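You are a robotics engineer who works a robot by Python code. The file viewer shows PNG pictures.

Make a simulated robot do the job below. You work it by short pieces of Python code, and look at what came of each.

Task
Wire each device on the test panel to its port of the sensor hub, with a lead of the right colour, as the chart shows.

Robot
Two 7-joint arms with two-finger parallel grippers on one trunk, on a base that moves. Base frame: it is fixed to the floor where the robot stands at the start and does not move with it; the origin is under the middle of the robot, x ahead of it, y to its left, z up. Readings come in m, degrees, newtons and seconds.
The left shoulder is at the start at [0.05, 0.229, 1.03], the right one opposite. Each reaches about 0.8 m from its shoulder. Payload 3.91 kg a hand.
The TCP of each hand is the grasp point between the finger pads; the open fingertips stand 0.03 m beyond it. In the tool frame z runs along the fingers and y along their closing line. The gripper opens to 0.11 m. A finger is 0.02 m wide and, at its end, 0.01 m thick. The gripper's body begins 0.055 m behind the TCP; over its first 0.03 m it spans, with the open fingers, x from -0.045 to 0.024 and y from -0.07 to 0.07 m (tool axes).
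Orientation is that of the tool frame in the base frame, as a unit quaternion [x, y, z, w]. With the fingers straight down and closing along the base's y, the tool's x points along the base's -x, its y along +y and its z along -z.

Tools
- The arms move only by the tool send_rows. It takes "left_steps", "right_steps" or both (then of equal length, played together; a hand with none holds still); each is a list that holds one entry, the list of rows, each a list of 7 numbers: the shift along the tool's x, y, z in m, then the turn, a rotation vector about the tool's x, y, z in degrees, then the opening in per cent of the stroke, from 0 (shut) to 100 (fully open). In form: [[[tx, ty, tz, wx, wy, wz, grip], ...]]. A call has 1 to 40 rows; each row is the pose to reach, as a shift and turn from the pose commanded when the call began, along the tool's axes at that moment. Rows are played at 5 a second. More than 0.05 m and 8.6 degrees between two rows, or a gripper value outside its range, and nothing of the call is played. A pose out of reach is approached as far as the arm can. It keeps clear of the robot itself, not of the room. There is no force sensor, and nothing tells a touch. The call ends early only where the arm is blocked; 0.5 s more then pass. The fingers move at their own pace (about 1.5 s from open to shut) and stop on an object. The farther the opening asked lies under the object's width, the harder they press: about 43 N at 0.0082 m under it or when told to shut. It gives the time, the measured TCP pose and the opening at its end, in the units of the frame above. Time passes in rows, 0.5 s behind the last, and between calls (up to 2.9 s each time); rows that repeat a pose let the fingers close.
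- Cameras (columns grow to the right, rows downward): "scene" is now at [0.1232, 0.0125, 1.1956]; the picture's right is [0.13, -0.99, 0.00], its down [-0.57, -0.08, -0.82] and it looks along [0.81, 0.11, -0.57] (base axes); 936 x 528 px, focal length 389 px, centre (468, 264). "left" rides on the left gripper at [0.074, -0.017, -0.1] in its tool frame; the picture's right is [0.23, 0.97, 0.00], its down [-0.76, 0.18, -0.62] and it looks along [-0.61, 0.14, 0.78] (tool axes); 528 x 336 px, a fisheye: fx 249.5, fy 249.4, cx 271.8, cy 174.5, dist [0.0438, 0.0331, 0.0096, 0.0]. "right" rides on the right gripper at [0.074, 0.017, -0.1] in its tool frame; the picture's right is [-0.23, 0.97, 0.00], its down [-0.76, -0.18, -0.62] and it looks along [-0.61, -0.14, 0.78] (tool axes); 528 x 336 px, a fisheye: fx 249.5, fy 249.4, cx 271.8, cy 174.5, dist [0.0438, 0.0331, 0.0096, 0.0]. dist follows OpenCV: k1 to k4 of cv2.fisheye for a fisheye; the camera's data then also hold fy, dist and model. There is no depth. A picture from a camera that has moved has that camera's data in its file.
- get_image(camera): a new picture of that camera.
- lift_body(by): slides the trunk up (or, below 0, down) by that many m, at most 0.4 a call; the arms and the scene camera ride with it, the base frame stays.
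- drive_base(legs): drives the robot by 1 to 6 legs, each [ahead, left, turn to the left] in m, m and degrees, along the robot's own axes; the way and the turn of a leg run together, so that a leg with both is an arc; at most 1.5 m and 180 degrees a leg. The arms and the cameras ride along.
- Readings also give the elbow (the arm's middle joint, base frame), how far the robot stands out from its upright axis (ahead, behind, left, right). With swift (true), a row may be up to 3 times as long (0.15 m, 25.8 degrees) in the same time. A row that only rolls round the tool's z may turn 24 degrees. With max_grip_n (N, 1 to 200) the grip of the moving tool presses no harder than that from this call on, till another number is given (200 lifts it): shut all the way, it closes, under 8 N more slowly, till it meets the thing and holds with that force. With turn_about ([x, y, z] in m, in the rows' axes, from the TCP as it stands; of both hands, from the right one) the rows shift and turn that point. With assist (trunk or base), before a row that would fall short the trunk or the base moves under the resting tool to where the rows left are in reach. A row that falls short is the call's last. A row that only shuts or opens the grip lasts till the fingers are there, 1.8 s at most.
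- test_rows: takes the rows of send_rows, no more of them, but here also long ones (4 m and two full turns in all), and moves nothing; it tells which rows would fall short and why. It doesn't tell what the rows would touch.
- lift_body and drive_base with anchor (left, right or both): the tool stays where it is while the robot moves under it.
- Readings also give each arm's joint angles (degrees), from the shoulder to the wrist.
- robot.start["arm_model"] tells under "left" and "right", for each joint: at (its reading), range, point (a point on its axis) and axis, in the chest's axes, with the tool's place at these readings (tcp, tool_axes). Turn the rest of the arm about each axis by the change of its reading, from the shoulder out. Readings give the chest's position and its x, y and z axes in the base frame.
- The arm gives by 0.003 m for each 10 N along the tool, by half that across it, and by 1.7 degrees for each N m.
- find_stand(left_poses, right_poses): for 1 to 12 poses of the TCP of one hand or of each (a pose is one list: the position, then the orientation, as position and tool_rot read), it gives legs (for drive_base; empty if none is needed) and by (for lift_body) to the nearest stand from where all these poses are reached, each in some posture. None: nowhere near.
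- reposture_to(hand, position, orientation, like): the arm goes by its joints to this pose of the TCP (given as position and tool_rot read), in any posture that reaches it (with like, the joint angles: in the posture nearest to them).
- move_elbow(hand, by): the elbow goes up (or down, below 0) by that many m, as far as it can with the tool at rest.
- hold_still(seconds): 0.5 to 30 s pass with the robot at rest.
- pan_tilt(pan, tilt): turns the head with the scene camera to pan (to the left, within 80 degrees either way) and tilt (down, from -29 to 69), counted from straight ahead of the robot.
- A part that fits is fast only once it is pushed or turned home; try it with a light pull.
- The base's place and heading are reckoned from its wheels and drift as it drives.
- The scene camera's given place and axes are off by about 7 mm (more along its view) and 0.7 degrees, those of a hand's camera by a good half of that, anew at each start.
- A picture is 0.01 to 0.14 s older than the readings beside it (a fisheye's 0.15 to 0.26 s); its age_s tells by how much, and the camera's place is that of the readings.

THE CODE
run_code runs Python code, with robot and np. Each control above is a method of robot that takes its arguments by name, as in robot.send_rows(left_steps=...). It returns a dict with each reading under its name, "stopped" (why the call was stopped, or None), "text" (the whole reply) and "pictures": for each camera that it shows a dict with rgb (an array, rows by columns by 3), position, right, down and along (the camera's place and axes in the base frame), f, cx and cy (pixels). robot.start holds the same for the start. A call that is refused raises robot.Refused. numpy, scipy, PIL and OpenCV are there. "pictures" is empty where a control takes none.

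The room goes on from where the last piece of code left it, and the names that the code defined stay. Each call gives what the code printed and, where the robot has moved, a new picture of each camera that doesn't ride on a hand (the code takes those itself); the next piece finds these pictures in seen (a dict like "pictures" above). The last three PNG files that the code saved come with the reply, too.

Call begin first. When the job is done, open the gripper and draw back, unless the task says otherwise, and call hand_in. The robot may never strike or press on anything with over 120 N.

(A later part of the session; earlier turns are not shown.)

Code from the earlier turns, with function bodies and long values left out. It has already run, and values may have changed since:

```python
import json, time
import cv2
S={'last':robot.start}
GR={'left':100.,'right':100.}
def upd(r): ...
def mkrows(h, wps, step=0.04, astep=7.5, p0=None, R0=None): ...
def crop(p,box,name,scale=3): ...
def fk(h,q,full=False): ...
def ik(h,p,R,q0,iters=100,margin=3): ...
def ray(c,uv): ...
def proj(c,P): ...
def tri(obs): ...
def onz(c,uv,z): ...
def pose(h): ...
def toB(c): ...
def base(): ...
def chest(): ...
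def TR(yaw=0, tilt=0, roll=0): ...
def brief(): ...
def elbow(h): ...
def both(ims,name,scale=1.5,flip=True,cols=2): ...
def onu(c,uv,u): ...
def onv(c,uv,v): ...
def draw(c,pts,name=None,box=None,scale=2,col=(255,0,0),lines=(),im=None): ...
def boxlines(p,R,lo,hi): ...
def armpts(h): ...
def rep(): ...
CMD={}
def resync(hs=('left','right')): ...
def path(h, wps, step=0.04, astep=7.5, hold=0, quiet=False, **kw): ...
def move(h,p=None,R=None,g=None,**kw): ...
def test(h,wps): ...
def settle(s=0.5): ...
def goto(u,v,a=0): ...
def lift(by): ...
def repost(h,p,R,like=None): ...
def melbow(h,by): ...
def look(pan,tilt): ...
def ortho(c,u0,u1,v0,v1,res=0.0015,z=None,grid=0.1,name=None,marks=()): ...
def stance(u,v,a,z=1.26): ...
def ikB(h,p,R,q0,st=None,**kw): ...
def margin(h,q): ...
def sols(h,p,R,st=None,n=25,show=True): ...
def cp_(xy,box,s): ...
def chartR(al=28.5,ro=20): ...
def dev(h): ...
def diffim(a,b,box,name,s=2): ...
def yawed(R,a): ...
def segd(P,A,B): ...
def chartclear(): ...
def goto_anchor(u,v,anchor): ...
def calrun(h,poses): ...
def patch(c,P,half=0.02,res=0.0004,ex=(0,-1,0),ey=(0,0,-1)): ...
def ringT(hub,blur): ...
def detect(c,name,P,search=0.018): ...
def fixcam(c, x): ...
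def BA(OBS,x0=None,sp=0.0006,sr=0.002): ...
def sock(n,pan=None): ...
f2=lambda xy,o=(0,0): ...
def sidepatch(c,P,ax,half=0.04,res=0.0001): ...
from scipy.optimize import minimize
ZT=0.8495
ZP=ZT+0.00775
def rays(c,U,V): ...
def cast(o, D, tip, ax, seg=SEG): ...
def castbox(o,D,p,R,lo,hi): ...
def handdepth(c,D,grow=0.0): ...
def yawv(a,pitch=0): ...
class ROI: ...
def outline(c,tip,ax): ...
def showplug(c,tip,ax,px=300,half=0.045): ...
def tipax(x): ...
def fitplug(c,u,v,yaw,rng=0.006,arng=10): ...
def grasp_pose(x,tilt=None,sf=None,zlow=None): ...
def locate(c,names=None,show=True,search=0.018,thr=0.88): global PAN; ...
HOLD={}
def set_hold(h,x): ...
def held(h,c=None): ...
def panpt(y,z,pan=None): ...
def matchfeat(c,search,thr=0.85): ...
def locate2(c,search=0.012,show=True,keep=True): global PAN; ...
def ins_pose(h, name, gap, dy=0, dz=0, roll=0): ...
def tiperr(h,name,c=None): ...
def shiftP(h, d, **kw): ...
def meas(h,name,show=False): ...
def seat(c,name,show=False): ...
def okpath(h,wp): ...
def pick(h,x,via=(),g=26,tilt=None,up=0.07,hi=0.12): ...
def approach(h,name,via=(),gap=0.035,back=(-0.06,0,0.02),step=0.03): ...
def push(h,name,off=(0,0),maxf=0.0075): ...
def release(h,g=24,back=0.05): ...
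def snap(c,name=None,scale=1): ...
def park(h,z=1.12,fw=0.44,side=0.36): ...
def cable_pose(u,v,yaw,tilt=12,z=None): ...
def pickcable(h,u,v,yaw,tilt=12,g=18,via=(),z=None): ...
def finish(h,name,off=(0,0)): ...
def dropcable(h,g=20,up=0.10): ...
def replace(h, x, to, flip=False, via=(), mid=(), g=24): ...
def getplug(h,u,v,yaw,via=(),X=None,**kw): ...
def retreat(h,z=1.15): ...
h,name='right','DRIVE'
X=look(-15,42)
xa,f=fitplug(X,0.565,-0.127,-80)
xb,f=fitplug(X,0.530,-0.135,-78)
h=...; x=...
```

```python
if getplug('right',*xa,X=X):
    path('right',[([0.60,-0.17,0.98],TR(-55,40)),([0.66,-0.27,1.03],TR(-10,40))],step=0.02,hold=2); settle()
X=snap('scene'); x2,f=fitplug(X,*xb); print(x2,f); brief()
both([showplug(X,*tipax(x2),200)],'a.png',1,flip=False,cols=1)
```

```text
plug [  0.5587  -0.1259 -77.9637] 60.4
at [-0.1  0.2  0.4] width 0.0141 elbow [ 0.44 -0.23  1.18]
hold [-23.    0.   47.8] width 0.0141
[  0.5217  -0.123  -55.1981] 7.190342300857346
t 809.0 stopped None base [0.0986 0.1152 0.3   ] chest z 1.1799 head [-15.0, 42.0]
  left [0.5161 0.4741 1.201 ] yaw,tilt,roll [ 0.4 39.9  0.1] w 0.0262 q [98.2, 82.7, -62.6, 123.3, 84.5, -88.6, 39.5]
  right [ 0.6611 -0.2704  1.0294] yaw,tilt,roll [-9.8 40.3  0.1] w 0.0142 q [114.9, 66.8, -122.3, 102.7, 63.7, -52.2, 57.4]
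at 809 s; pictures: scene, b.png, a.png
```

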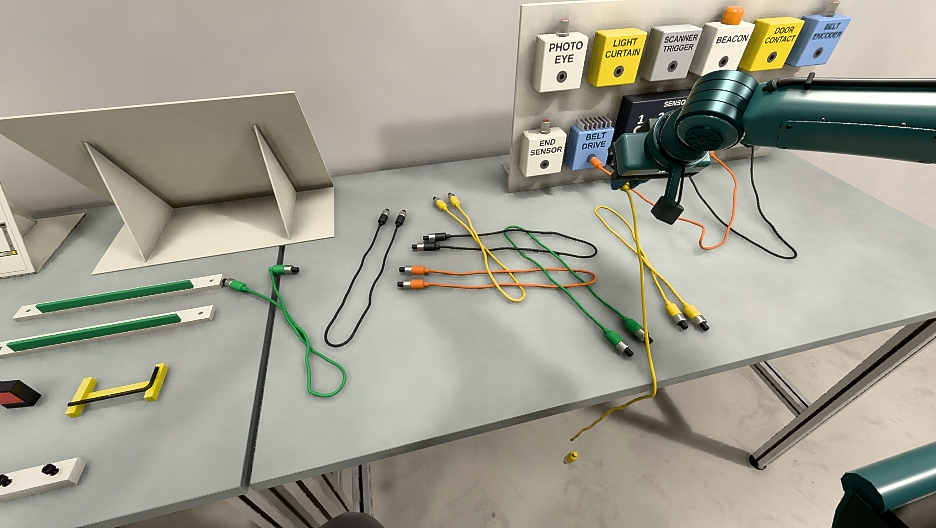

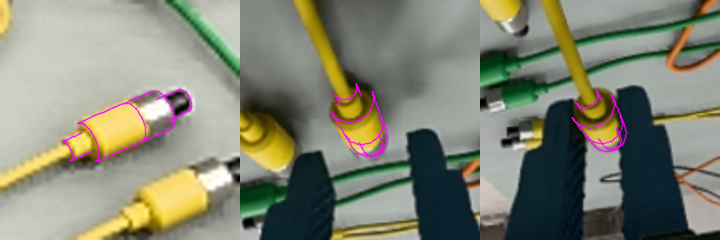

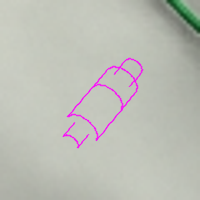

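```python
lift(0.095)
wp=[([0.52,-0.20,1.30],TR(0,55)),([0.50,-0.05,1.55],TR(10,75)),([0.56,0.05,1.70],TR(10,85))]
if okpath('right',wp): path('right',wp,step=0.022,hold=2)
brief(); ims=[]
upd(robot.pan_tilt(pan=0,tilt=35))
for k in range(6):
    settle(1.0); ims.append(snap('scene')['rgb'][120:480,400:660])
both(ims,'a.png',0.9,flip=False,cols=6)
for ps in (90,70,50):
    R=TR(ps,-50); p=np.array([0.57,0.05,1.0])-0.03*R.apply([0,0,1]); print(ps); sols('left',p,R,n=12)
```

```text
t 821.8 stopped None base [0.0986 0.1152 0.3   ] chest z 1.2756 head [-15.0, 42.0]
  left [0.5171 0.4753 1.2952] yaw,tilt,roll [ 0.1 39.9  0.2] w 0.0262 q [98.1, 82.9, -62.9, 123.5, 84.4, -88.3, 39.6]
  right [0.5604 0.0505 1.6972] yaw,tilt,roll [10.1 85.4  0.1] w 0.0142 q [152.1, 22.2, -88.9, 75.4, 76.8, -69.4, 52.7]
90
  m 36 [ 71.  28. -88.  90. 106. -41. 136.] elbow [0.4147 0.4727 1.1832]
  m 36 [ 70.  28. -87.  90. 105. -42. 136.] elbow [0.4138 0.4725 1.1804]
  m 36 [ 43.  17. -47.  90.  76. -70. 136.] elbow [0.3618 0.4214 1.0644]
70
  m 43 [ 70.  20. -83.  72. 119. -62. 108.] elbow [0.4284 0.431  1.1754]
  m 42 [ 72.  20. -85.  72. 122. -61. 107.] elbow [0.4307 0.4319 1.1828]
  m 39 [ 57.  16. -61.  72. 100. -75. 112.] elbow [0.4078 0.4123 1.1203]
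50
  m 30 [ 74.   7. -87.  49. 128. -82.  84.] elbow [0.4466 0.3639 1.1933]
  m 30 [ 73.   7. -82.  49. 124. -84.  86.] elbow [0.4443 0.3629 1.1852]
  m 24 [ 65.   5. -64.  49. 106. -91.  89.] elbow [0.4325 0.3519 1.1518]
at 829 s; pictures: scene, a.png
```

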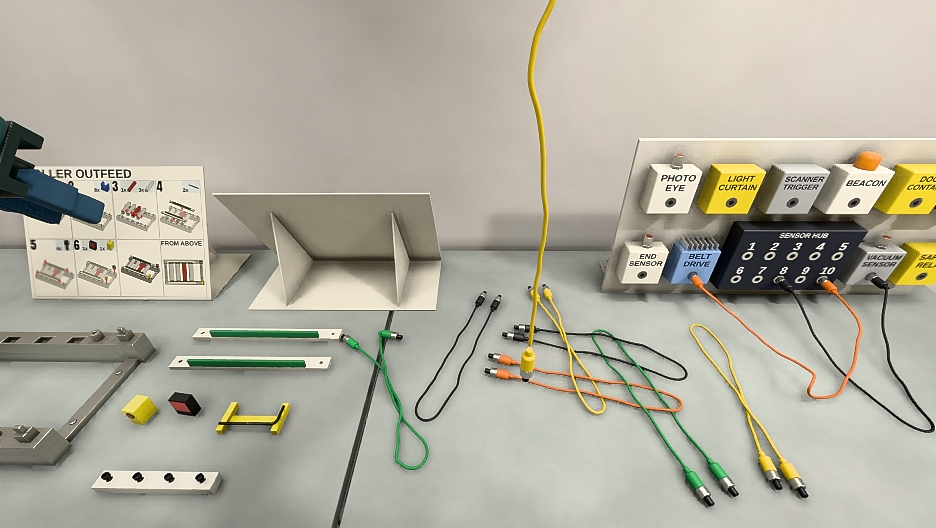

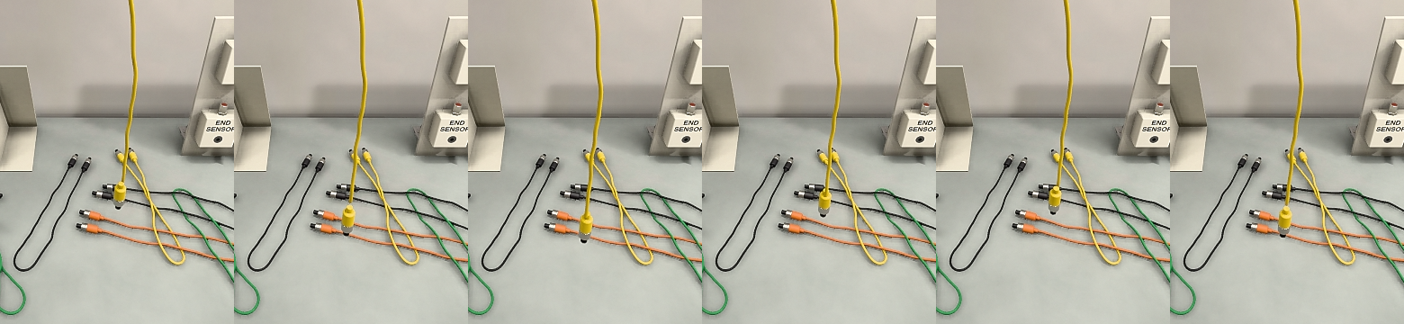

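```python
t0=time.time(); settle(25); ims=[]
for k in range(6):
    settle(0.55); ims.append(snap('scene')['rgb'][300:420,480:580])
both(ims,'a.png',2,flip=False,cols=6); print(time.time()-t0)
```

```text
41.9454026222229
at 861 s; pictures: scene, a.png
```

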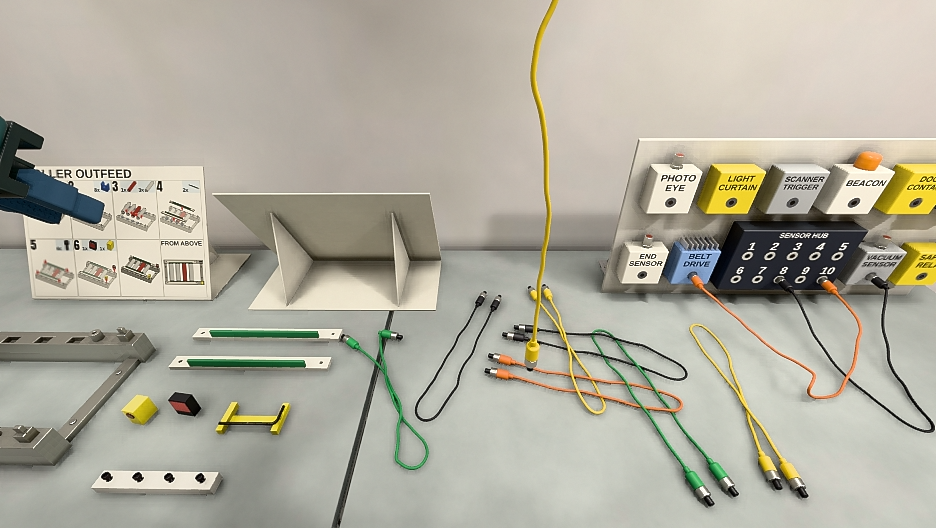

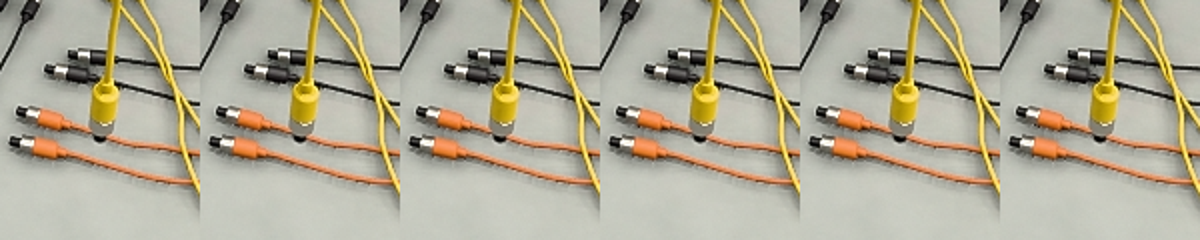

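```python
X=snap('scene'); m=onu(X,(533,353),0.54); print(m)
def air_pose(mid,ps,tilt=40.):
    R=TR(ps,tilt-90); F=np.array(mid)+[0,0,0.004]+0.002*yawv(ps+180)
    return F-0.03*R.apply([0,0,1]),R
p,R=air_pose(m,80); 
wp=[([0.53,0.33,1.20],TR(40,0),40),(p+0.16*yawv(80)+[0,0,0.04],R),(p+0.09*yawv(80),R)]
if okpath('left',wp): path('left',wp,hold=2); settle()
c=snap('left'); X=snap('scene'); draw(c,[m],'a.png',scale=1.6); brief(); print(elbow('left'))
```

```text
[0.54   0.0476 1.0841]
t 866.0 stopped None base [0.0986 0.1152 0.3   ] chest z 1.2771 head [0.1, 35.1]
  left [0.5585 0.1572 1.1096] yaw,tilt,roll [ 80.  -50.3  -0.1] w 0.0445 q [72.0, 39.4, -73.5, 95.2, 115.8, -62.9, 125.1]
  right [0.5596 0.0516 1.6963] yaw,tilt,roll [10.  85.2  0. ] w 0.0142 q [152.1, 22.2, -89.0, 75.6, 76.7, -69.5, 52.8]
[0.3864 0.5275 1.2049]
at 866 s; pictures: scene, a.png
```

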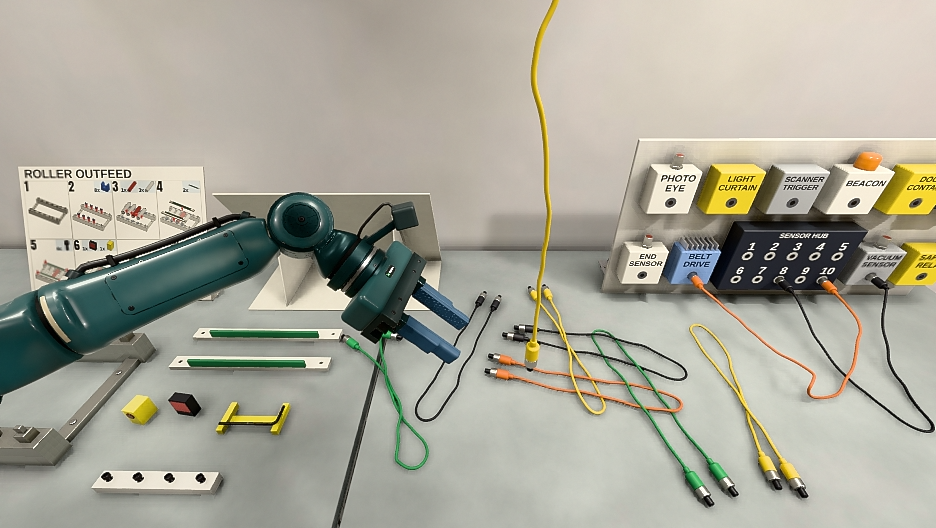

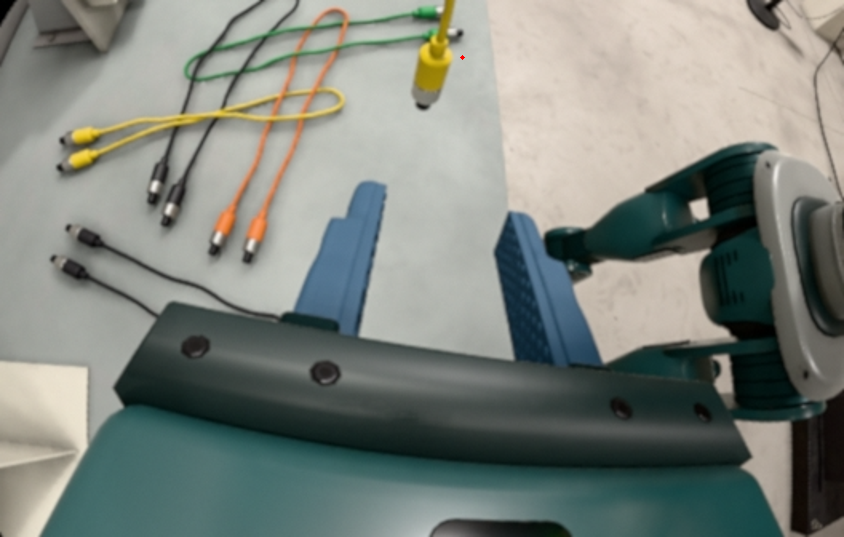

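```python
def fitair(cs,mid,lean=False,pad=0.004):
    mid=np.array(mid,float); dn=np.array([0,0,-1.]); l=np.zeros(2)
    def ta(m,l): a=np.array([l[0],l[1],-1.]); a/=np.linalg.norm(a); return m+0.027*a,a
    for it in range(3):
        rois=[ROI(c,*ta(mid,l),pad=pad+(0.002 if it==0 else 0)) for c in cs]; m0=mid.copy(); l0=l.copy(); n=5 if (lean and it) else 3
        f=lambda z:sum(r.cost(*ta(m0+z[:3]*0.0015,l0+(z[3:]*0.05 if n==5 else 0))) for r in rois)
        r=minimize(f,np.zeros(n),method='Nelder-Mead',options=dict(initial_simplex=np.vstack([np.zeros(n),np.eye(n)]),xatol=0.04,fatol=0.005,maxfev=250))
        mid=m0+r.x[:3]*0.0015; l=l0+(r.x[3:]*0.05 if n==5 else 0)
    return mid,ta(mid,l)
m0,e=tri([(X,np.array([532.5,355.])),(c,np.array([430,78])/1.6)]); print(m0,e)
m1,ta1=fitair([X,c],m0); m2,ta2=fitair([X,c],m0,True); print(m1,m2,ta2[1])
both([showplug(k,*t,240) for t in (ta1,ta2) for k in (X,c)],'a.png',1,flip=False,cols=4)
```

```text
[0.5527 0.0458 1.0651] [0.94, 1.39]
[0.5526 0.0468 1.0684] [0.5527 0.0468 1.0685] [-0.0112  0.001  -0.9999]
at 866 s; pictures: a.png
```

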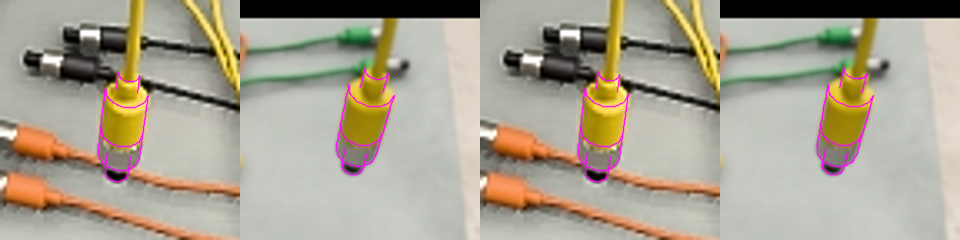

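```python
def air_pose(mid,ps,tilt=40.):
    R=TR(ps,tilt-90); F=np.array(mid)+[0,0,0.003]+0.003*yawv(ps+180)
    return F-0.03*R.apply([0,0,1]),R
def fithold(h,cs,tip,ax,pad=0.003,lean=True):
    pg,Rg=pose(h); t0=Rg.inv().apply(tip-pg); t0[1]=0; a0=Rg.inv().apply(ax); an=np.arctan2(a0[2],-a0[0])
    def ta(z):
        a=np.array([-np.cos(an+z[2]*0.03),0,np.sin(an+z[2]*0.03)]); ab=np.array([-np.cos(an),0,np.sin(an)]); nb=np.array([np.sin(an),0,np.cos(an)])
        return t0-0.034*ab+0.001*(z[0]*ab+z[1]*nb)+0.034*a,a
    rois=[ROI(c,pg+Rg.apply(t0),Rg.apply(ta(np.zeros(3))[1]),pad=pad) for c in cs]
    def f(z):
        t,a=ta(z); tot=0
        for r,c in zip(rois,cs):
            sh=np.zeros(3) if c['cam']==h else Rg.apply([0.001*z[3],0,0.001*z[4]])
            tot+=r.cost(pg+Rg.apply(t)+sh,Rg.apply(a))
        return tot+0.15*(z[0]**2+z[1]**2+z[2]**2)+1.0*(z[3]**2+z[4]**2)
    r=minimize(f,np.zeros(5),method='Nelder-Mead',options=dict(initial_simplex=np.vstack([np.zeros(5),np.eye(5)]),xatol=0.05,fatol=0.005,maxfev=300))
    return ta(r.x),r.x
def airgrab(h,mid,ps,sg=1):
    p,R=air_pose(mid,ps); d=yawv(ps)
    if not okpath(h,[(p+0.04*d,R),(p,R)]): return False
    move(h,p+0.04*d,R,g=34,step=0.02,hold=2); corr=np.clip(p+0.04*d-pose(h)[0],-0.004,0.004)*0.7
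    move(h,p+corr,R,step=0.012,hold=2); settle(); c=snap(h); X=snap('scene')
    m,ta=fitair([X,c],mid); p2,_=air_pose(m,ps); e=p2-pose(h)[0]; print('air',m,'err',np.round(e*1000,1)); S['pre']=c; S['preta']=ta
    if np.linalg.norm(e)>0.0018: move(h,CMD[h][0]+e,hold=2); settle()
    move(h,g=17,hold=2); settle(1); move(h,g=0,hold=2); settle(); w=S['last'][h+'_width']; print('width',w)
    if not 0.0125<w<0.0155: print('BAD GRIP'); return False
    c=snap(h); X=snap('scene'); (t,a),z=fithold(h,[c,X],*ta); HOLD[h]=(t,a)
    print('hold',np.round(t*1000,1),'tilt',np.degrees(np.arctan2(a[2],-a[0])).round(1),z.round(1))
    both([showplug(S['pre'],*ta,300,0.035),showplug(c,*held(h),300,0.035),showplug(X,*held(h),300,0.035)],'b.png',1,flip=False,cols=3); return True
airgrab('left',m1,80)
```

```text
air [0.5532 0.0469 1.0714] err [ 0.8 -0.7  3.1]
width 0.0144
hold [-25.2   0.   42. ] tilt 37.7 [-1.7 -1.1 -1.2 -0.3 -1.2]
at 874 s; pictures: scene, b.png
```

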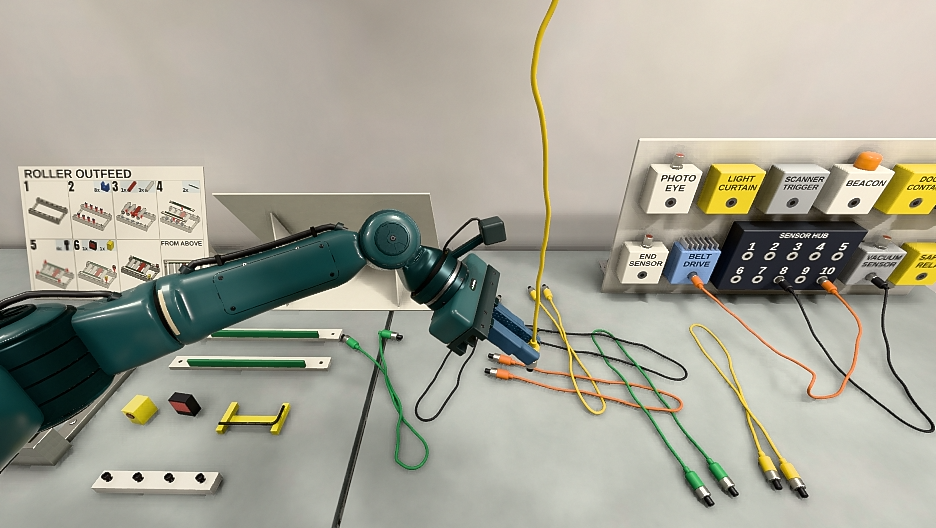

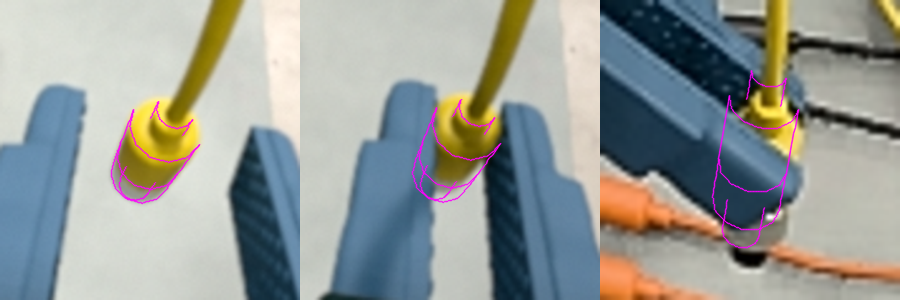

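```python
def withhand(X,h):
    X=dict(X); X['tcp'],X['R']=pose(h); X['w']=S['last'][h+'_width']; return X
h='left'; c=snap(h); X=withhand(snap('scene'),h)
pg,Rg=pose(h); t=Rg.inv().apply(ta1[0]-pg); a=Rg.inv().apply(ta1[1]); print(t*1000,a); t[1]=0; a[1]=0; HOLD[h]=(t,a/np.linalg.norm(a))
ims=[showplug(c,*held(h),300,0.035),showplug(X,*held(h),300,0.035)]
(t2,a2),z=fithold(h,[c,X],*ta1); print(t2*1000,np.degrees(np.arctan2(a2[2],-a2[0])),z)
old=HOLD[h]; HOLD[h]=(t2,a2); ims+=[showplug(c,*held(h),300,0.035),showplug(X,*held(h),300,0.035)]; HOLD[h]=old
both(ims,'b.png',1,flip=False,cols=4)
```

```text
[-27.1297   0.8702  46.9652] [-0.769   0.0025  0.6392]
[-28.1494   0.      48.0829] 38.72979120788218 [ 1.5039  0.8028 -0.5834 -0.7654  0.2573]
at 874 s; pictures: b.png
```

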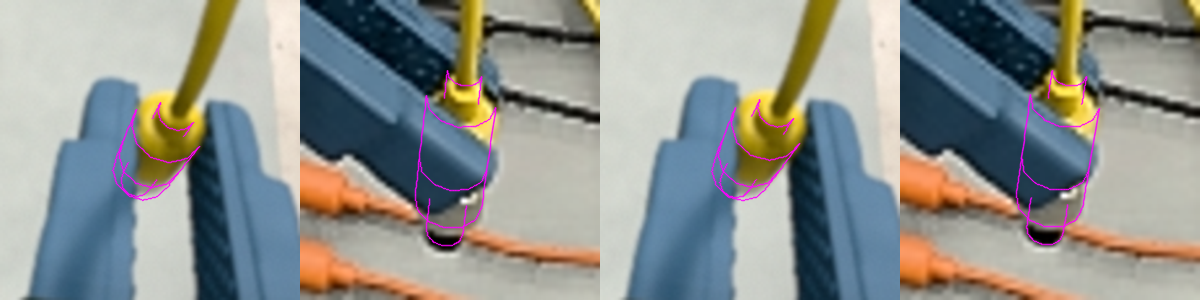

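```python
HOLD['left']=((old[0]+t2)/2,(old[1]+a2)/np.linalg.norm(old[1]+a2))
path('right',[([0.57,-0.12,1.56],TR(5,70)),([0.60,-0.18,1.25],TR(0,40))],step=0.025); a=snap('scene')
wp=[([0.58,0.12,1.16],TR(50,-10)),([0.60,0.13,1.22],TR(0,40))]
if okpath('left',wp): path('left',wp,step=0.02,astep=6,hold=2)
both([a['rgb'][:,200:800]],'a.png',0.8,flip=False,cols=1); brief()
```

```text
t 883.5 stopped None base [0.0986 0.1152 0.3   ] chest z 1.2768 head [0.1, 35.1]
  left [0.5992 0.1291 1.2218] yaw,tilt,roll [-0.1 40.   0.1] w 0.0144 q [110.3, 18.6, -95.3, 104.7, 68.8, -83.8, 87.9]
  right [ 0.5993 -0.1791  1.2477] yaw,tilt,roll [ 0.1 40.2 -0.1] w 0.0142 q [126.3, 67.0, -109.5, 117.0, 77.6, -70.4, 52.6]
at 884 s; pictures: scene, a.png
```

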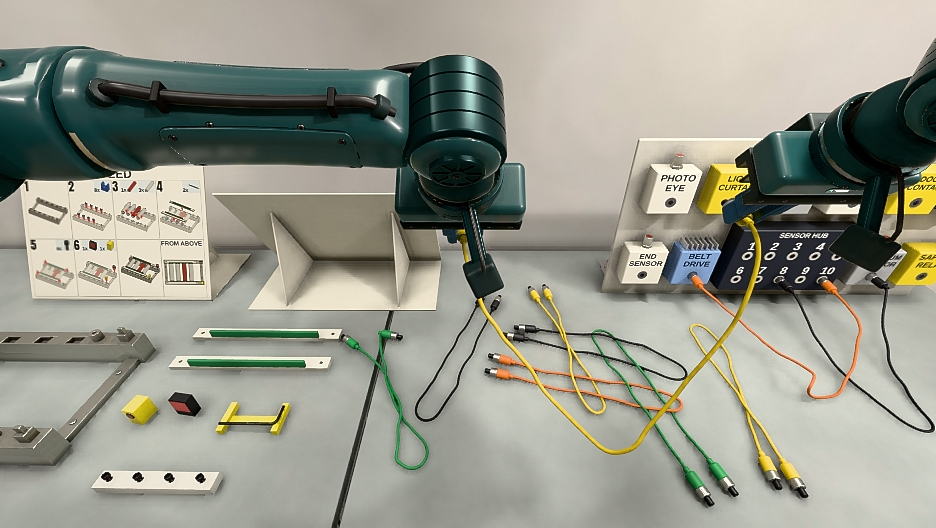

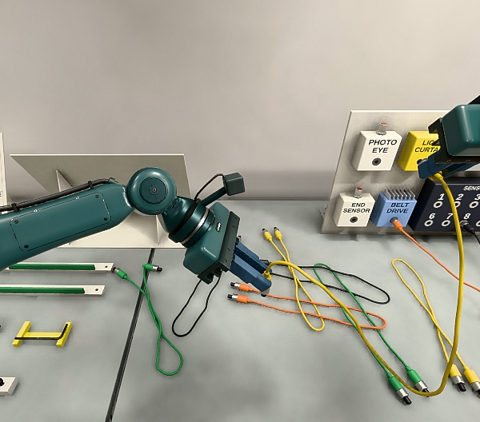

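```python
def both_move(pl,Rl,pr,Rr,step=0.03):
    a=mkrows('left',[(pl,Rl,GR['left'])],step,7,*CMD['left']); b=mkrows('right',[(pr,Rr,GR['right'])],step,7,*CMD['right']); n=max(len(a),len(b))
    a=[[*(np.array(a[-1][:6])*k/n).tolist(),GR['left']] for k in range(1,n+1)]; b=[[*(np.array(b[-1][:6])*k/n).tolist(),GR['right']] for k in range(1,n+1)]
    tx=robot.test_rows(left_steps=[a],right_steps=[b])['text']
    if 'every row' not in tx: print('UNREACHABLE',tx); return False
    r=upd(robot.send_rows(left_steps=[a],right_steps=[b])); CMD['left']=(np.array(pl,float),Rl); CMD['right']=(np.array(pr,float),Rr)
    if r['stopped']: print('STOPPED',r['stopped']); resync(); return False
    return True
goto(0.10,-0.57,0); goto(0.17,-0.57,0); lift(-0.06); X=look(0,35); locate2(X); brief()
both_move([0.76,-0.48,1.16],TR(0,40),[0.76,-0.76,1.18],TR(0,40))
h,name='left','7'
if approach(h,name,back=(-0.04,0,0.05)):
    draw(S['c'],[sock(name)],'a.png',scale=1.4,lines=outline(S['c'],*held(h)));
```

```text
panel [ 0.8915 -0.5347  0.0002 -0.6316] (58, 58, 0.07)
t 895.2 stopped None base [ 0.1701 -0.5727  0.    ] chest z 1.216 head [0.1, 35.1]
  left [ 0.6701 -0.5609  1.1623] yaw,tilt,roll [-0.  40.   0.1] w 0.0144 q [110.4, 18.5, -95.3, 104.6, 69.0, -83.8, 87.9]
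  right [ 0.6695 -0.8686  1.1874] yaw,tilt,roll [-0.  40.1 -0. ] w 0.0142 q [126.5, 66.9, -109.6, 116.9, 77.7, -70.4, 52.6]
panel [ 0.8913 -0.5343  0.0007 -0.6605] (6, 6, 0.04)
tip [-35.3   0.4  -1.7] elbow [ 0.51 -0.26  1.19]
at 900 s; pictures: scene, a.png
```

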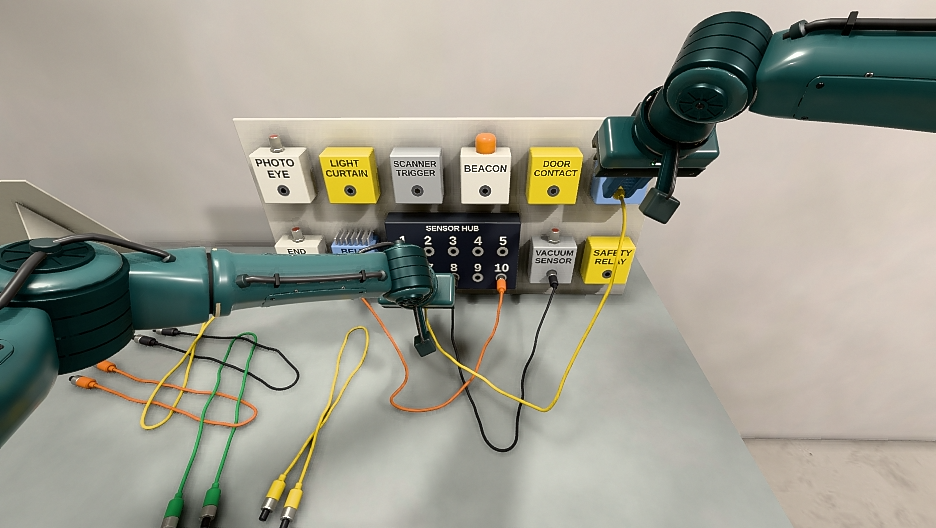

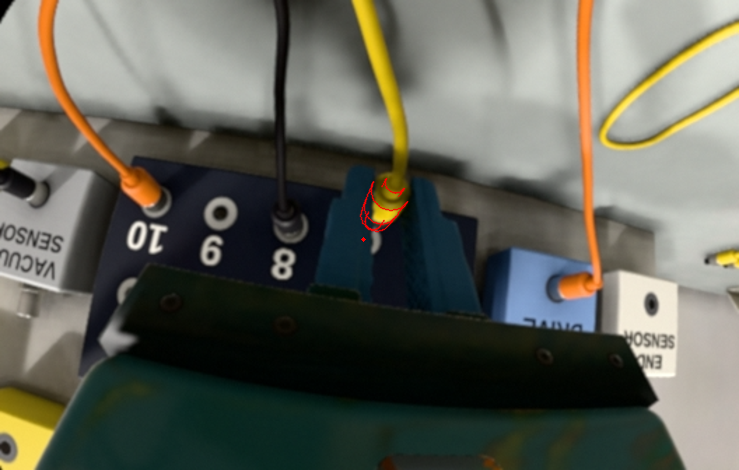

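```python
if finish('left','7'):
    retreat('left')
    h,name='right','DOOR'
    if approach(h,name,back=(-0.04,0,0.02)):
        draw(S['c'],[sock(name)],'a.png',scale=1.2,lines=outline(S['c'],*held(h)))
        if finish(h,name): retreat(h,1.2)
```

```text
[[-2.7, 0.3, -0.4], [-2.2, 0.5, 0.0, 4.2], [-2.2, 0.4, 0.1, 7.2]]
NOT HOME (array([-0.2, -0.1, -1.4]), array([-0.1 ,  0.03, -0.12]), 0.0144)
at 905 s; pictures: scene
```

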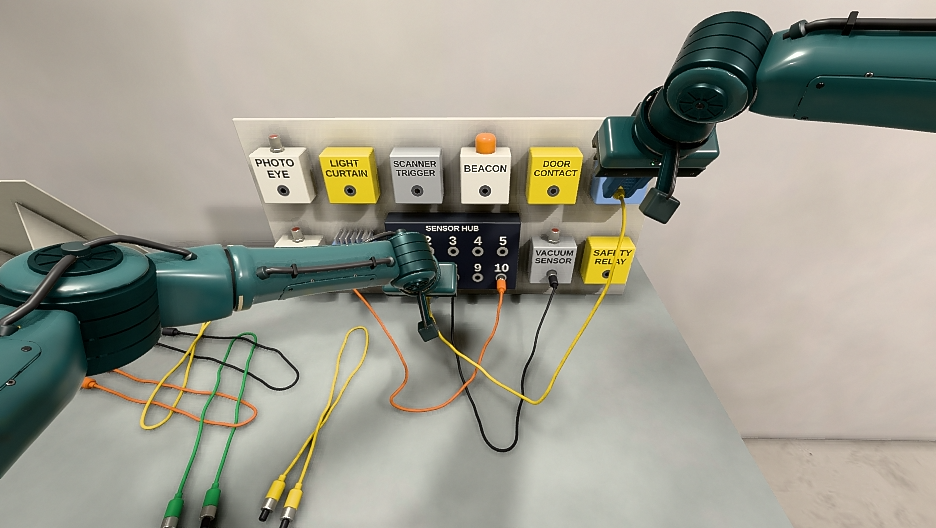

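```python
h='left'; shiftP(h,[-0.02,0,0],hold=1); settle(); c=snap(h)
(t2,a2),z=fithold(h,[c],*held(h)); print(HOLD[h],t2*1000,np.degrees(np.arctan2(a2[2],-a2[0])),z)
ims=[showplug(c,*held(h),420,0.025)]; ims.append(showplug(c,c['tcp']+c['R'].apply(t2),c['R'].apply(a2),420,0.025))
c2=snap('right'); ims.append(showplug(c2,*held('right'),420,0.025))
both(ims,'a.png',1,flip=False,cols=3)
```

```text
(array([-0.0276,  0.    ,  0.0475]), array([-0.7746,  0.    ,  0.6325])) [-27.6524   0.      47.5438] 39.21154900715261 [ 0.0225  0.0188 -0.0114  0.0325 -0.0178]
at 906 s; pictures: scene, a.png
```

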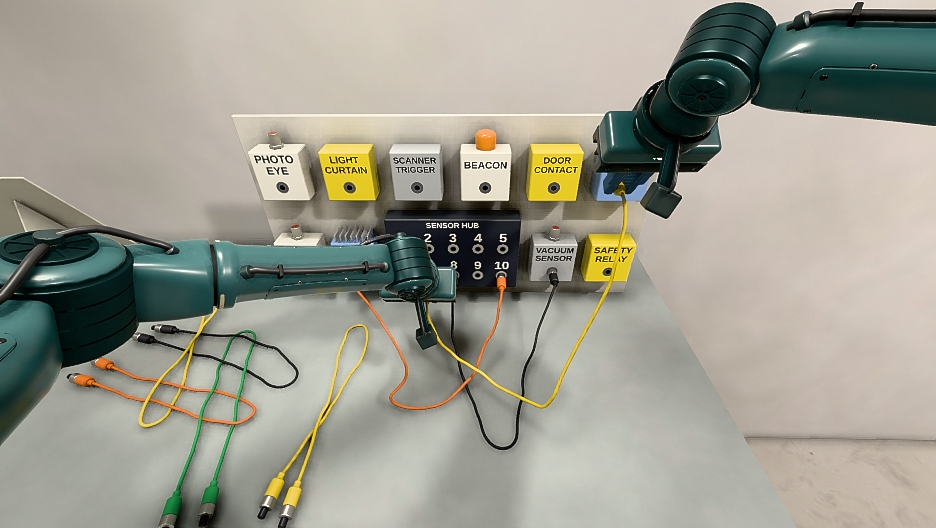

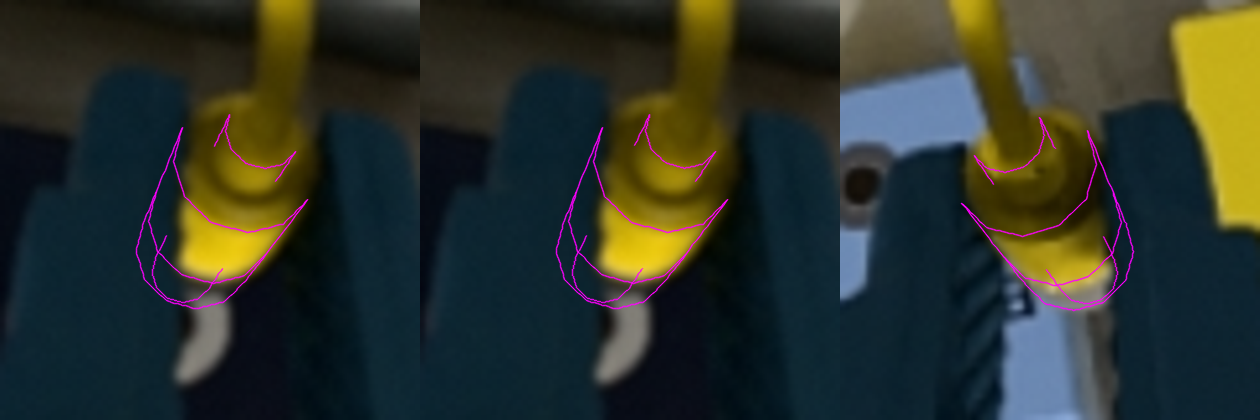

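```python
path('left',[([0.74,-0.48,1.05],TR(0,40)),([0.60,-0.54,1.24],TR(-85,40))],step=0.025,hold=2); settle()
X=withhand(look(0,25),'left'); c=snap('left')
(t2,a2),z=fithold('left',[X],*held('left')); print(t2*1000,np.degrees(np.arctan2(a2[2],-a2[0])),z)
p,R=pose('left'); w=S['last']['left_width']/2
tip,ax=held('left'); q=proj(X,tip-0.027*ax).astype(int); box=(q[0]-60,q[1]-55,q[0]+50,q[1]+35)
draw(X,[],'a.png',box,9,col=(255,0,255),lines=outline(X,tip,ax)+boxlines(p,R,(-0.01,-w-0.01,0),(0.01,-w,0.03)));
```

```text
[-26.9534   0.      50.5617] 41.67696839218271 [1.4206 1.336  1.4229 0.1608 0.2663]
at 912 s; pictures: scene, a.png
```

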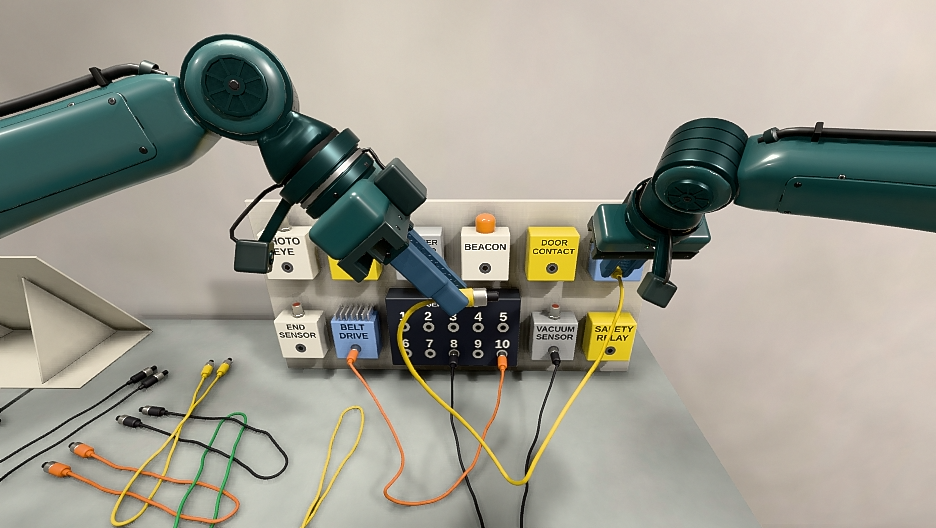

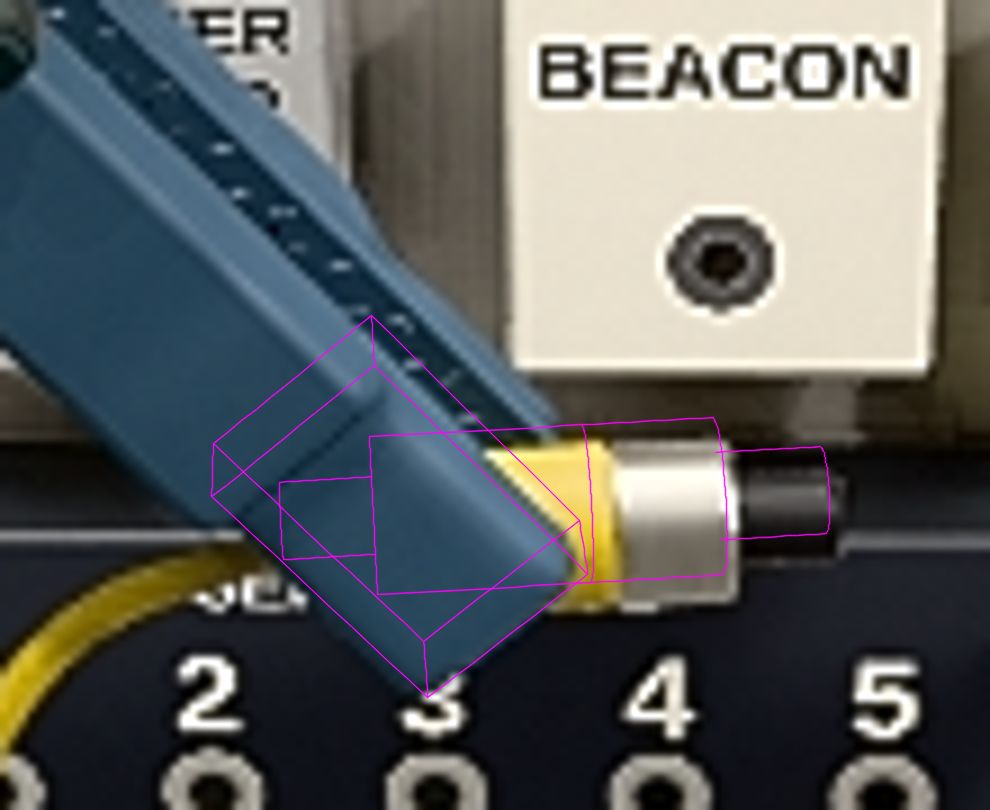

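```python
an=np.radians(41.0); HOLD['left']=(np.array([-0.0272,0,0.0504]),np.array([-np.cos(an),0,np.sin(an)]))
upd(robot.pan_tilt(pan=0,tilt=35))
if approach('left','7',via=[([0.72,-0.48,1.12],TR(0,41))],back=(-0.04,0,0.05)) and finish('left','7'):
    retreat('left')
    h,name='right','DOOR'
    if approach(h,name,back=(-0.04,0,0.02)):
        draw(S['c'],[sock(name)],'a.png',scale=1.2,lines=outline(S['c'],*held(h)))
        if finish(h,name): retreat(h,1.2)
```

```text
panel [ 0.8915 -0.5356  0.     -0.6203] (6, 6, 0.16)
tip [-34.6   0.5  -1.7] elbow [ 0.51 -0.26  1.2 ]
[[-3.3, -0.4, 0.4], [1.3, 0.5, 0.2, 0.7], [3.5, 0.7, 0.4, 1.5], [4.7, 0.7, 0.4, 3.3], [6.2, 0.5, 0.2, 4.8], [10.1, 0.6, 0.3, 3.9], [10.4, 0.5, 0.2, 6.6], [10.1, 0.7, 0.2, 9.9]]
HOME (array([-1.6, -0.1, -0.7]), array([0.08, 0.51, 0.09]), 0.0144)
pull [10.1 -0.7  0.1] (array([ 1.3,  0.1, -1.1]), array([ 0.03,  0.  , -0.01]), 0.0144)
rest [10.5 -0.8 -0. ] (array([-1. , -0.1, -0.9]), array([0.13, 0.14, 0.13]), 0.0144)
panel [ 0.8921 -0.5346  0.0004 -0.4952] (30, 30, 0.08)
tip [-37.5  -1.3   1.1] elbow [ 0.49 -0.93  1.31]
[[-3.6, 0.6, 0.0], [0.5, 0.2, 0.6, 1.5], [2.4, -0.2, 0.6, 2.6], [4.3, -0.2, 0.5, 3.7], [7.1, 0.4, 0.6, 3.9], [8.9, 0.3, 0.6, 5.1], [8.8, 0.2, 0.5, 8.2]]
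HOME (array([-1.1,  0.3,  1.5]), array([0.02, 0.35, 0.24]), 0.0142)
pull [ 8.9 -0.4 -0. ] (array([1.9, 0.2, 1.2]), array([-0.05, -0.23,  0.12]), 0.0142)
rest [ 8.8 -0.2  0. ] (array([-0.6,  0.1,  1.3]), array([ 0.  , -0.13,  0.37]), 0.0142)
at 957 s; pictures: scene, a.png
```

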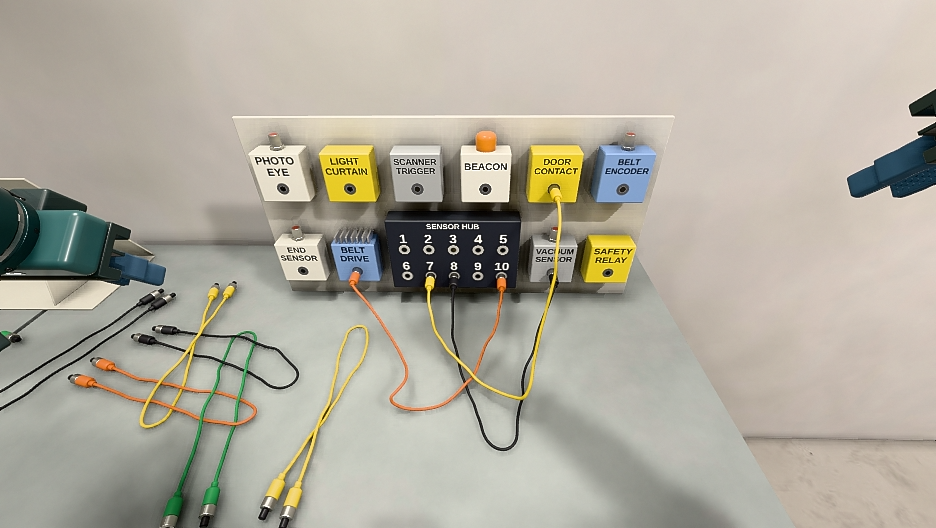

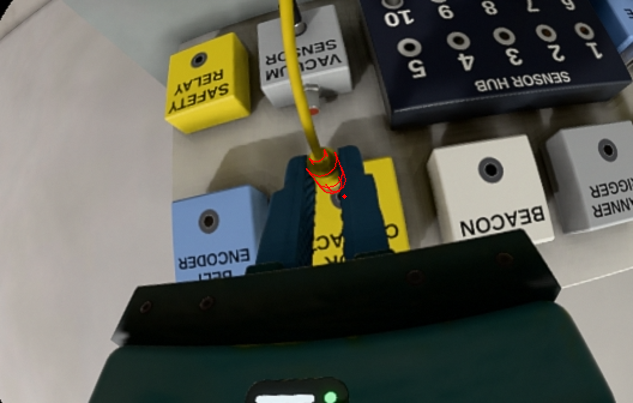

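```python
path('left',[park('left',1.22,0.42,0.38)])
goto(0.16,-0.30,0); X=look(0,45); locate2(X)
ortho(X,0.44,0.64,-0.45,-0.12,res=0.0006,name='a.png',z=ZP,grid=0.05)
for vb in (-0.2,-0.3,-0.4):
    p,R=grasp_pose([0.515,-0.335,172]); print(vb); sols('right',p,R,stance(0.16,vb,0,1.22),n=10)
```

```text
panel [ 0.8906 -0.5363  0.0003 -0.4984] (85, 85, 0.06)
-0.2
  m 18 [  66.   31.  -89.   80.  105.  -97. -123.] elbow [ 0.463  -0.5693  1.1068]
  m 9 [  56.   29.  -74.   80.   95. -106. -121.] elbow [ 0.4451 -0.564   1.0684]
  m 9 [  56.   29.  -73.   80.   95. -106. -121.] elbow [ 0.4445 -0.5633  1.0668]
-0.3
  m 19 [  65.   16.  -87.   72.  104.  -96. -116.] elbow [ 0.4855 -0.5926  1.0913]
  m 13 [  59.   15.  -77.   72.   96. -102. -115.] elbow [ 0.4725 -0.5888  1.065 ]
  m 12 [  58.   15.  -76.   72.   95. -103. -115.] elbow [ 0.4713 -0.5882  1.0628]
-0.4
  m 19 [  64.   -2.  -86.   55.  102.  -96. -115.] elbow [ 0.4887 -0.5961  1.0869]
  m 16 [  61.   -3.  -80.   55.   97.  -99. -114.] elbow [ 0.4826 -0.5946  1.0751]
  m 16 [  61.   -3.  -80.   55.   96.  -99. -114.] elbow [ 0.4822 -0.5944  1.0743]
at 963 s; pictures: scene, a.png
```

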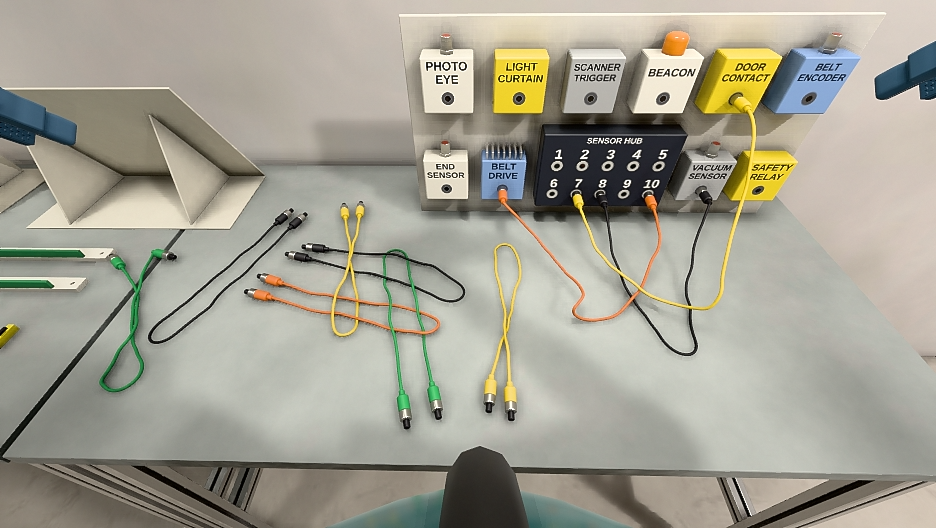

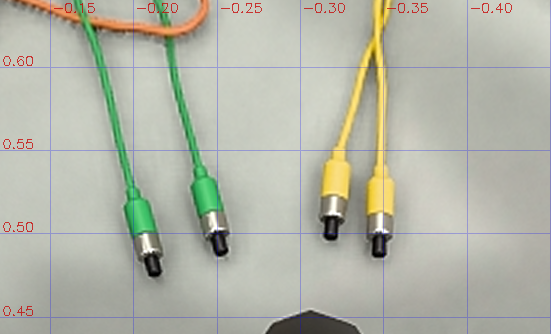

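```python
x,f=fitplug(X,0.514,-0.348,180,rng=0.004); print(x)
x[2]=x[2]%360
ok=getplug('right',*x,X=X,via=[([0.58,-0.55,1.10],TR(60,30)),([0.54,-0.42,1.02],TR(120,35))],g=20)
brief()
```

```text
[  0.5136  -0.3478 177.9695]
plug [  0.5135  -0.3476 177.4827] 40.9
at [-0.8  0.4  1.3] width 0.0144 elbow [ 0.51 -0.58  1.15]
hold [-22.    0.   47.6] width 0.0144
t 975.6 stopped None base [ 0.1589 -0.3008  0.5   ] chest z 1.2158 head [0.1, 45.1]
  left [0.579  0.0781 1.2204] yaw,tilt,roll [ 0.2 39.5  0. ] w 0.0266 q [124.7, 86.6, -94.4, 122.2, 85.0, -82.0, 35.7]
  right [ 0.5343 -0.3499  0.9481] yaw,tilt,roll [177.5  39.9   0.1] w 0.0144 q [85.2, 17.0, -105.9, 78.9, 124.4, -91.0, -119.9]
at 976 s; pictures: scene, b.png
```

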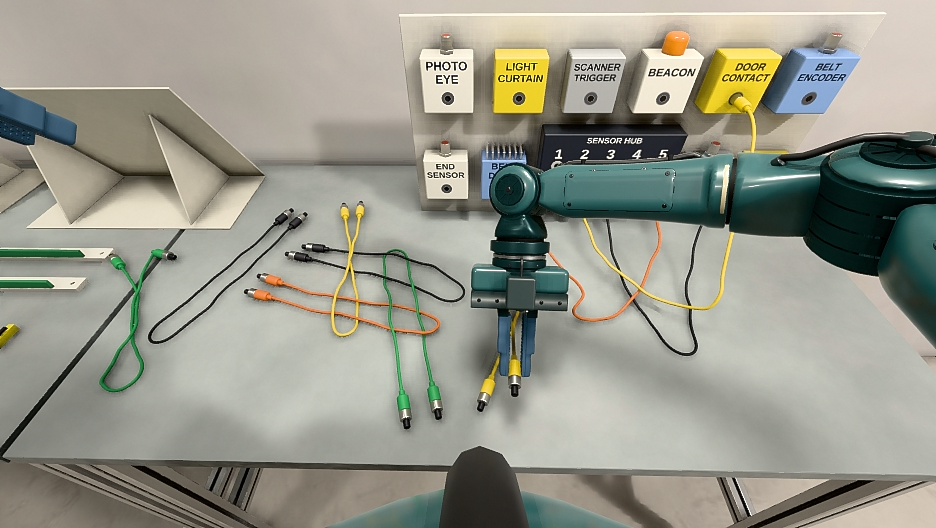

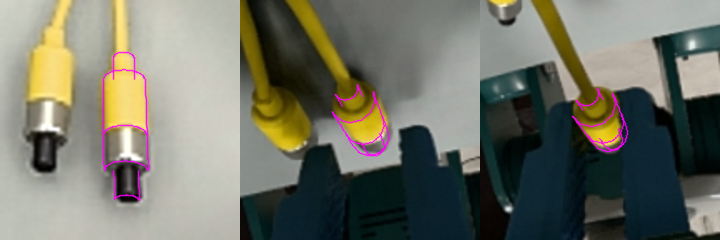

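```python
def cmask(im,col):
    I=im.astype(np.float32); r,g,b=I[...,0],I[...,1],I[...,2]; mx=I.max(2)+1
    if col=='yellow': return (b<0.55*g)&(g>0.72*r)&(g<1.05*r)&(mx>60)
    if col=='orange': return (g<0.70*r)&(b<0.55*r)&(mx>60)
    if col=='green': return (r<0.65*g)&(b<0.78*g)&(mx>40)
    return (mx<85)&(I.max(2)-I.min(2)<22)
def blobs(c,col,dia):
    k=int(round(dia))|1
    m=cv2.morphologyEx(cmask(c['rgb'],col).astype(np.uint8),cv2.MORPH_CLOSE,np.ones((3,3),np.uint8))
    m=cv2.morphologyEx(m,cv2.MORPH_OPEN,cv2.getStructuringElement(cv2.MORPH_ELLIPSE,(k,k)))
    n,lab,st,ce=cv2.connectedComponentsWithStats(m); return [(ce[i],st[i,4]) for i in range(1,n) if st[i,4]<25*dia*dia]
def hang_pose(h,z=None):
    b=base(); s=1 if h=='left' else -1; cz=S['last']['chest position'][2]
    return np.array([b[0]+0.46,b[1]+s*0.065,cz+0.42 if z is None else z]),TR(-s*10,85)
def findhang(hold,col):
    X=snap('scene'); pred=pose(hold)[0]+[-0.007,0,-0.620]; q=proj(X,pred); d=(pred-X['position'])@X['along']
    B=sorted(blobs(X,col,0.0095/d*X['f']),key=lambda b:np.linalg.norm(b[0]-q)); print('pred',q.round(),[(b[0].round(),b[1]) for b in B[:2]])
    return onu(X,B[0][0],pred[0])-[0,0,0.007]
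def airlook(h,m,col):
    s=1 if h=='left' else -1; ps=80*s; p,R=air_pose(m,ps); d=yawv(ps); b=base()
    wp=[([b[0]+0.43,p[1]+s*0.30,p[2]+0.12],TR(40*s,0),40),(p+0.16*d+[0,0,0.04],R),(p+0.085*d,R)]
    if not okpath(h,wp): return None
    path(h,wp,hold=2); settle(); c=snap(h); X=withhand(snap('scene'),h); body=m+[0,0,0.007]; qx=proj(X,body)
    B=blobs(c,col,0.0095/np.linalg.norm(body-c['position'])*c['f'])
    cand=sorted(((np.linalg.norm(P-body)+0.004*max(e),tuple(P)) for q,a in B for P,e in [tri([(X,qx),(c,q)])]))
    m0=np.array(cand[0][1])-[0,0,0.007]; m1,ta=fitair([X,c],m0); m1,ta=fitair([X,c],m1,True); print('hang',m1,ta[1])
    both([showplug(k,*ta,240) for k in (X,c)],'b.png',1,flip=False,cols=2); return m1
def airgrab(h,mid):
    ps=80*(1 if h=='left' else -1); p,R=air_pose(mid,ps); d=yawv(ps)
    if not okpath(h,[(p+0.04*d,R),(p,R)]): return False
    move(h,p+0.04*d,R,g=34,step=0.02,hold=2); corr=np.clip(p+0.04*d-pose(h)[0],-0.004,0.004)*0.7
    move(h,p+corr,R,step=0.012,hold=2); settle(); e=p-pose(h)[0]
    if np.linalg.norm(e)>0.0022: move(h,CMD[h][0]+0.8*e,hold=2); settle()
    move(h,g=17,hold=2); settle(1); move(h,g=0,hold=2); settle(); w=S['last'][h+'_width']; print('width',w,'err',np.round((p-pose(h)[0])*1000,1))
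    if not 0.0125<w<0.0155: print('BAD GRIP'); return False
    pg,Rg=pose(h); t=Rg.inv().apply(mid+[0,0,-0.027]-pg); a=Rg.inv().apply([0,0,-1.]); t[1]=0; a[1]=0; HOLD[h]=(t,a/np.linalg.norm(a)); return True
def inspect(h,name='a.png',move_to=True):
    # side view of the held plug against the wall
    s=1 if h=='left' else -1; b=base(); cz=S['last']['chest position'][2]
    if move_to:
        R=TR(-88*s,40); p=np.array([b[0]+0.42,b[1]+s*0.035,cz+0.15])
        if not okpath(h,[(p,R)]): return False
        move(h,p,R,step=0.03,hold=2); settle()
    X=withhand(look(0,12),h); old=HOLD[h]; tip,ax=held(h)
    for it in range(2):
        (t,a),z=fithold(h,[X],tip,ax); tip,ax=X['tcp']+X['R'].apply(t),X['R'].apply(a)
    HOLD[h]=(t,a); print('hold',np.round(old[0]*1000,1),'->',np.round(t*1000,1),'tilt',np.degrees(np.arctan2(a[2],-a[0])).round(1))
    p,R=pose(h); w=S['last'][h+'_width']/2; q=proj(X,tip-0.027*ax).astype(int); box=(q[0]-50,q[1]-35,q[0]+50,q[1]+35); sg=np.sign(R.inv().apply(X['position']-p)[1])
    draw(X,[],name,box,6,col=(255,0,255),lines=outline(X,tip,ax)+boxlines(p,R,(-0.01,sg*w,0),(0.01,sg*(w+0.01),0.03))); return True
p,R=hang_pose('right')
wp=[([0.56,-0.35,1.10],TR(150,40)),([0.58,-0.36,1.28],TR(90,45)),([p[0],p[1],1.44],TR(30,65)),([p[0],p[1],1.47],TR(10,80))]
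if okpath('right',wp+[(p,R)]):
    path('right',wp,step=0.02,hold=10); move('right',p,R,step=0.012); upd(robot.pan_tilt(pan=0,tilt=35)); settle(20)
    m=findhang('right','yellow'); print(m); m=airlook('left',m,'yellow')
```

```text
pred [529. 350.] [(array([529., 354.]), np.int32(231)), (array([576., 281.]), np.int32(96))]
[ 0.6122 -0.3657  1.0008]
hang [ 0.6095 -0.3652  1.0054] [-0.0049 -0.0016 -1.    ]
at 1014 s; pictures: scene, b.png
```

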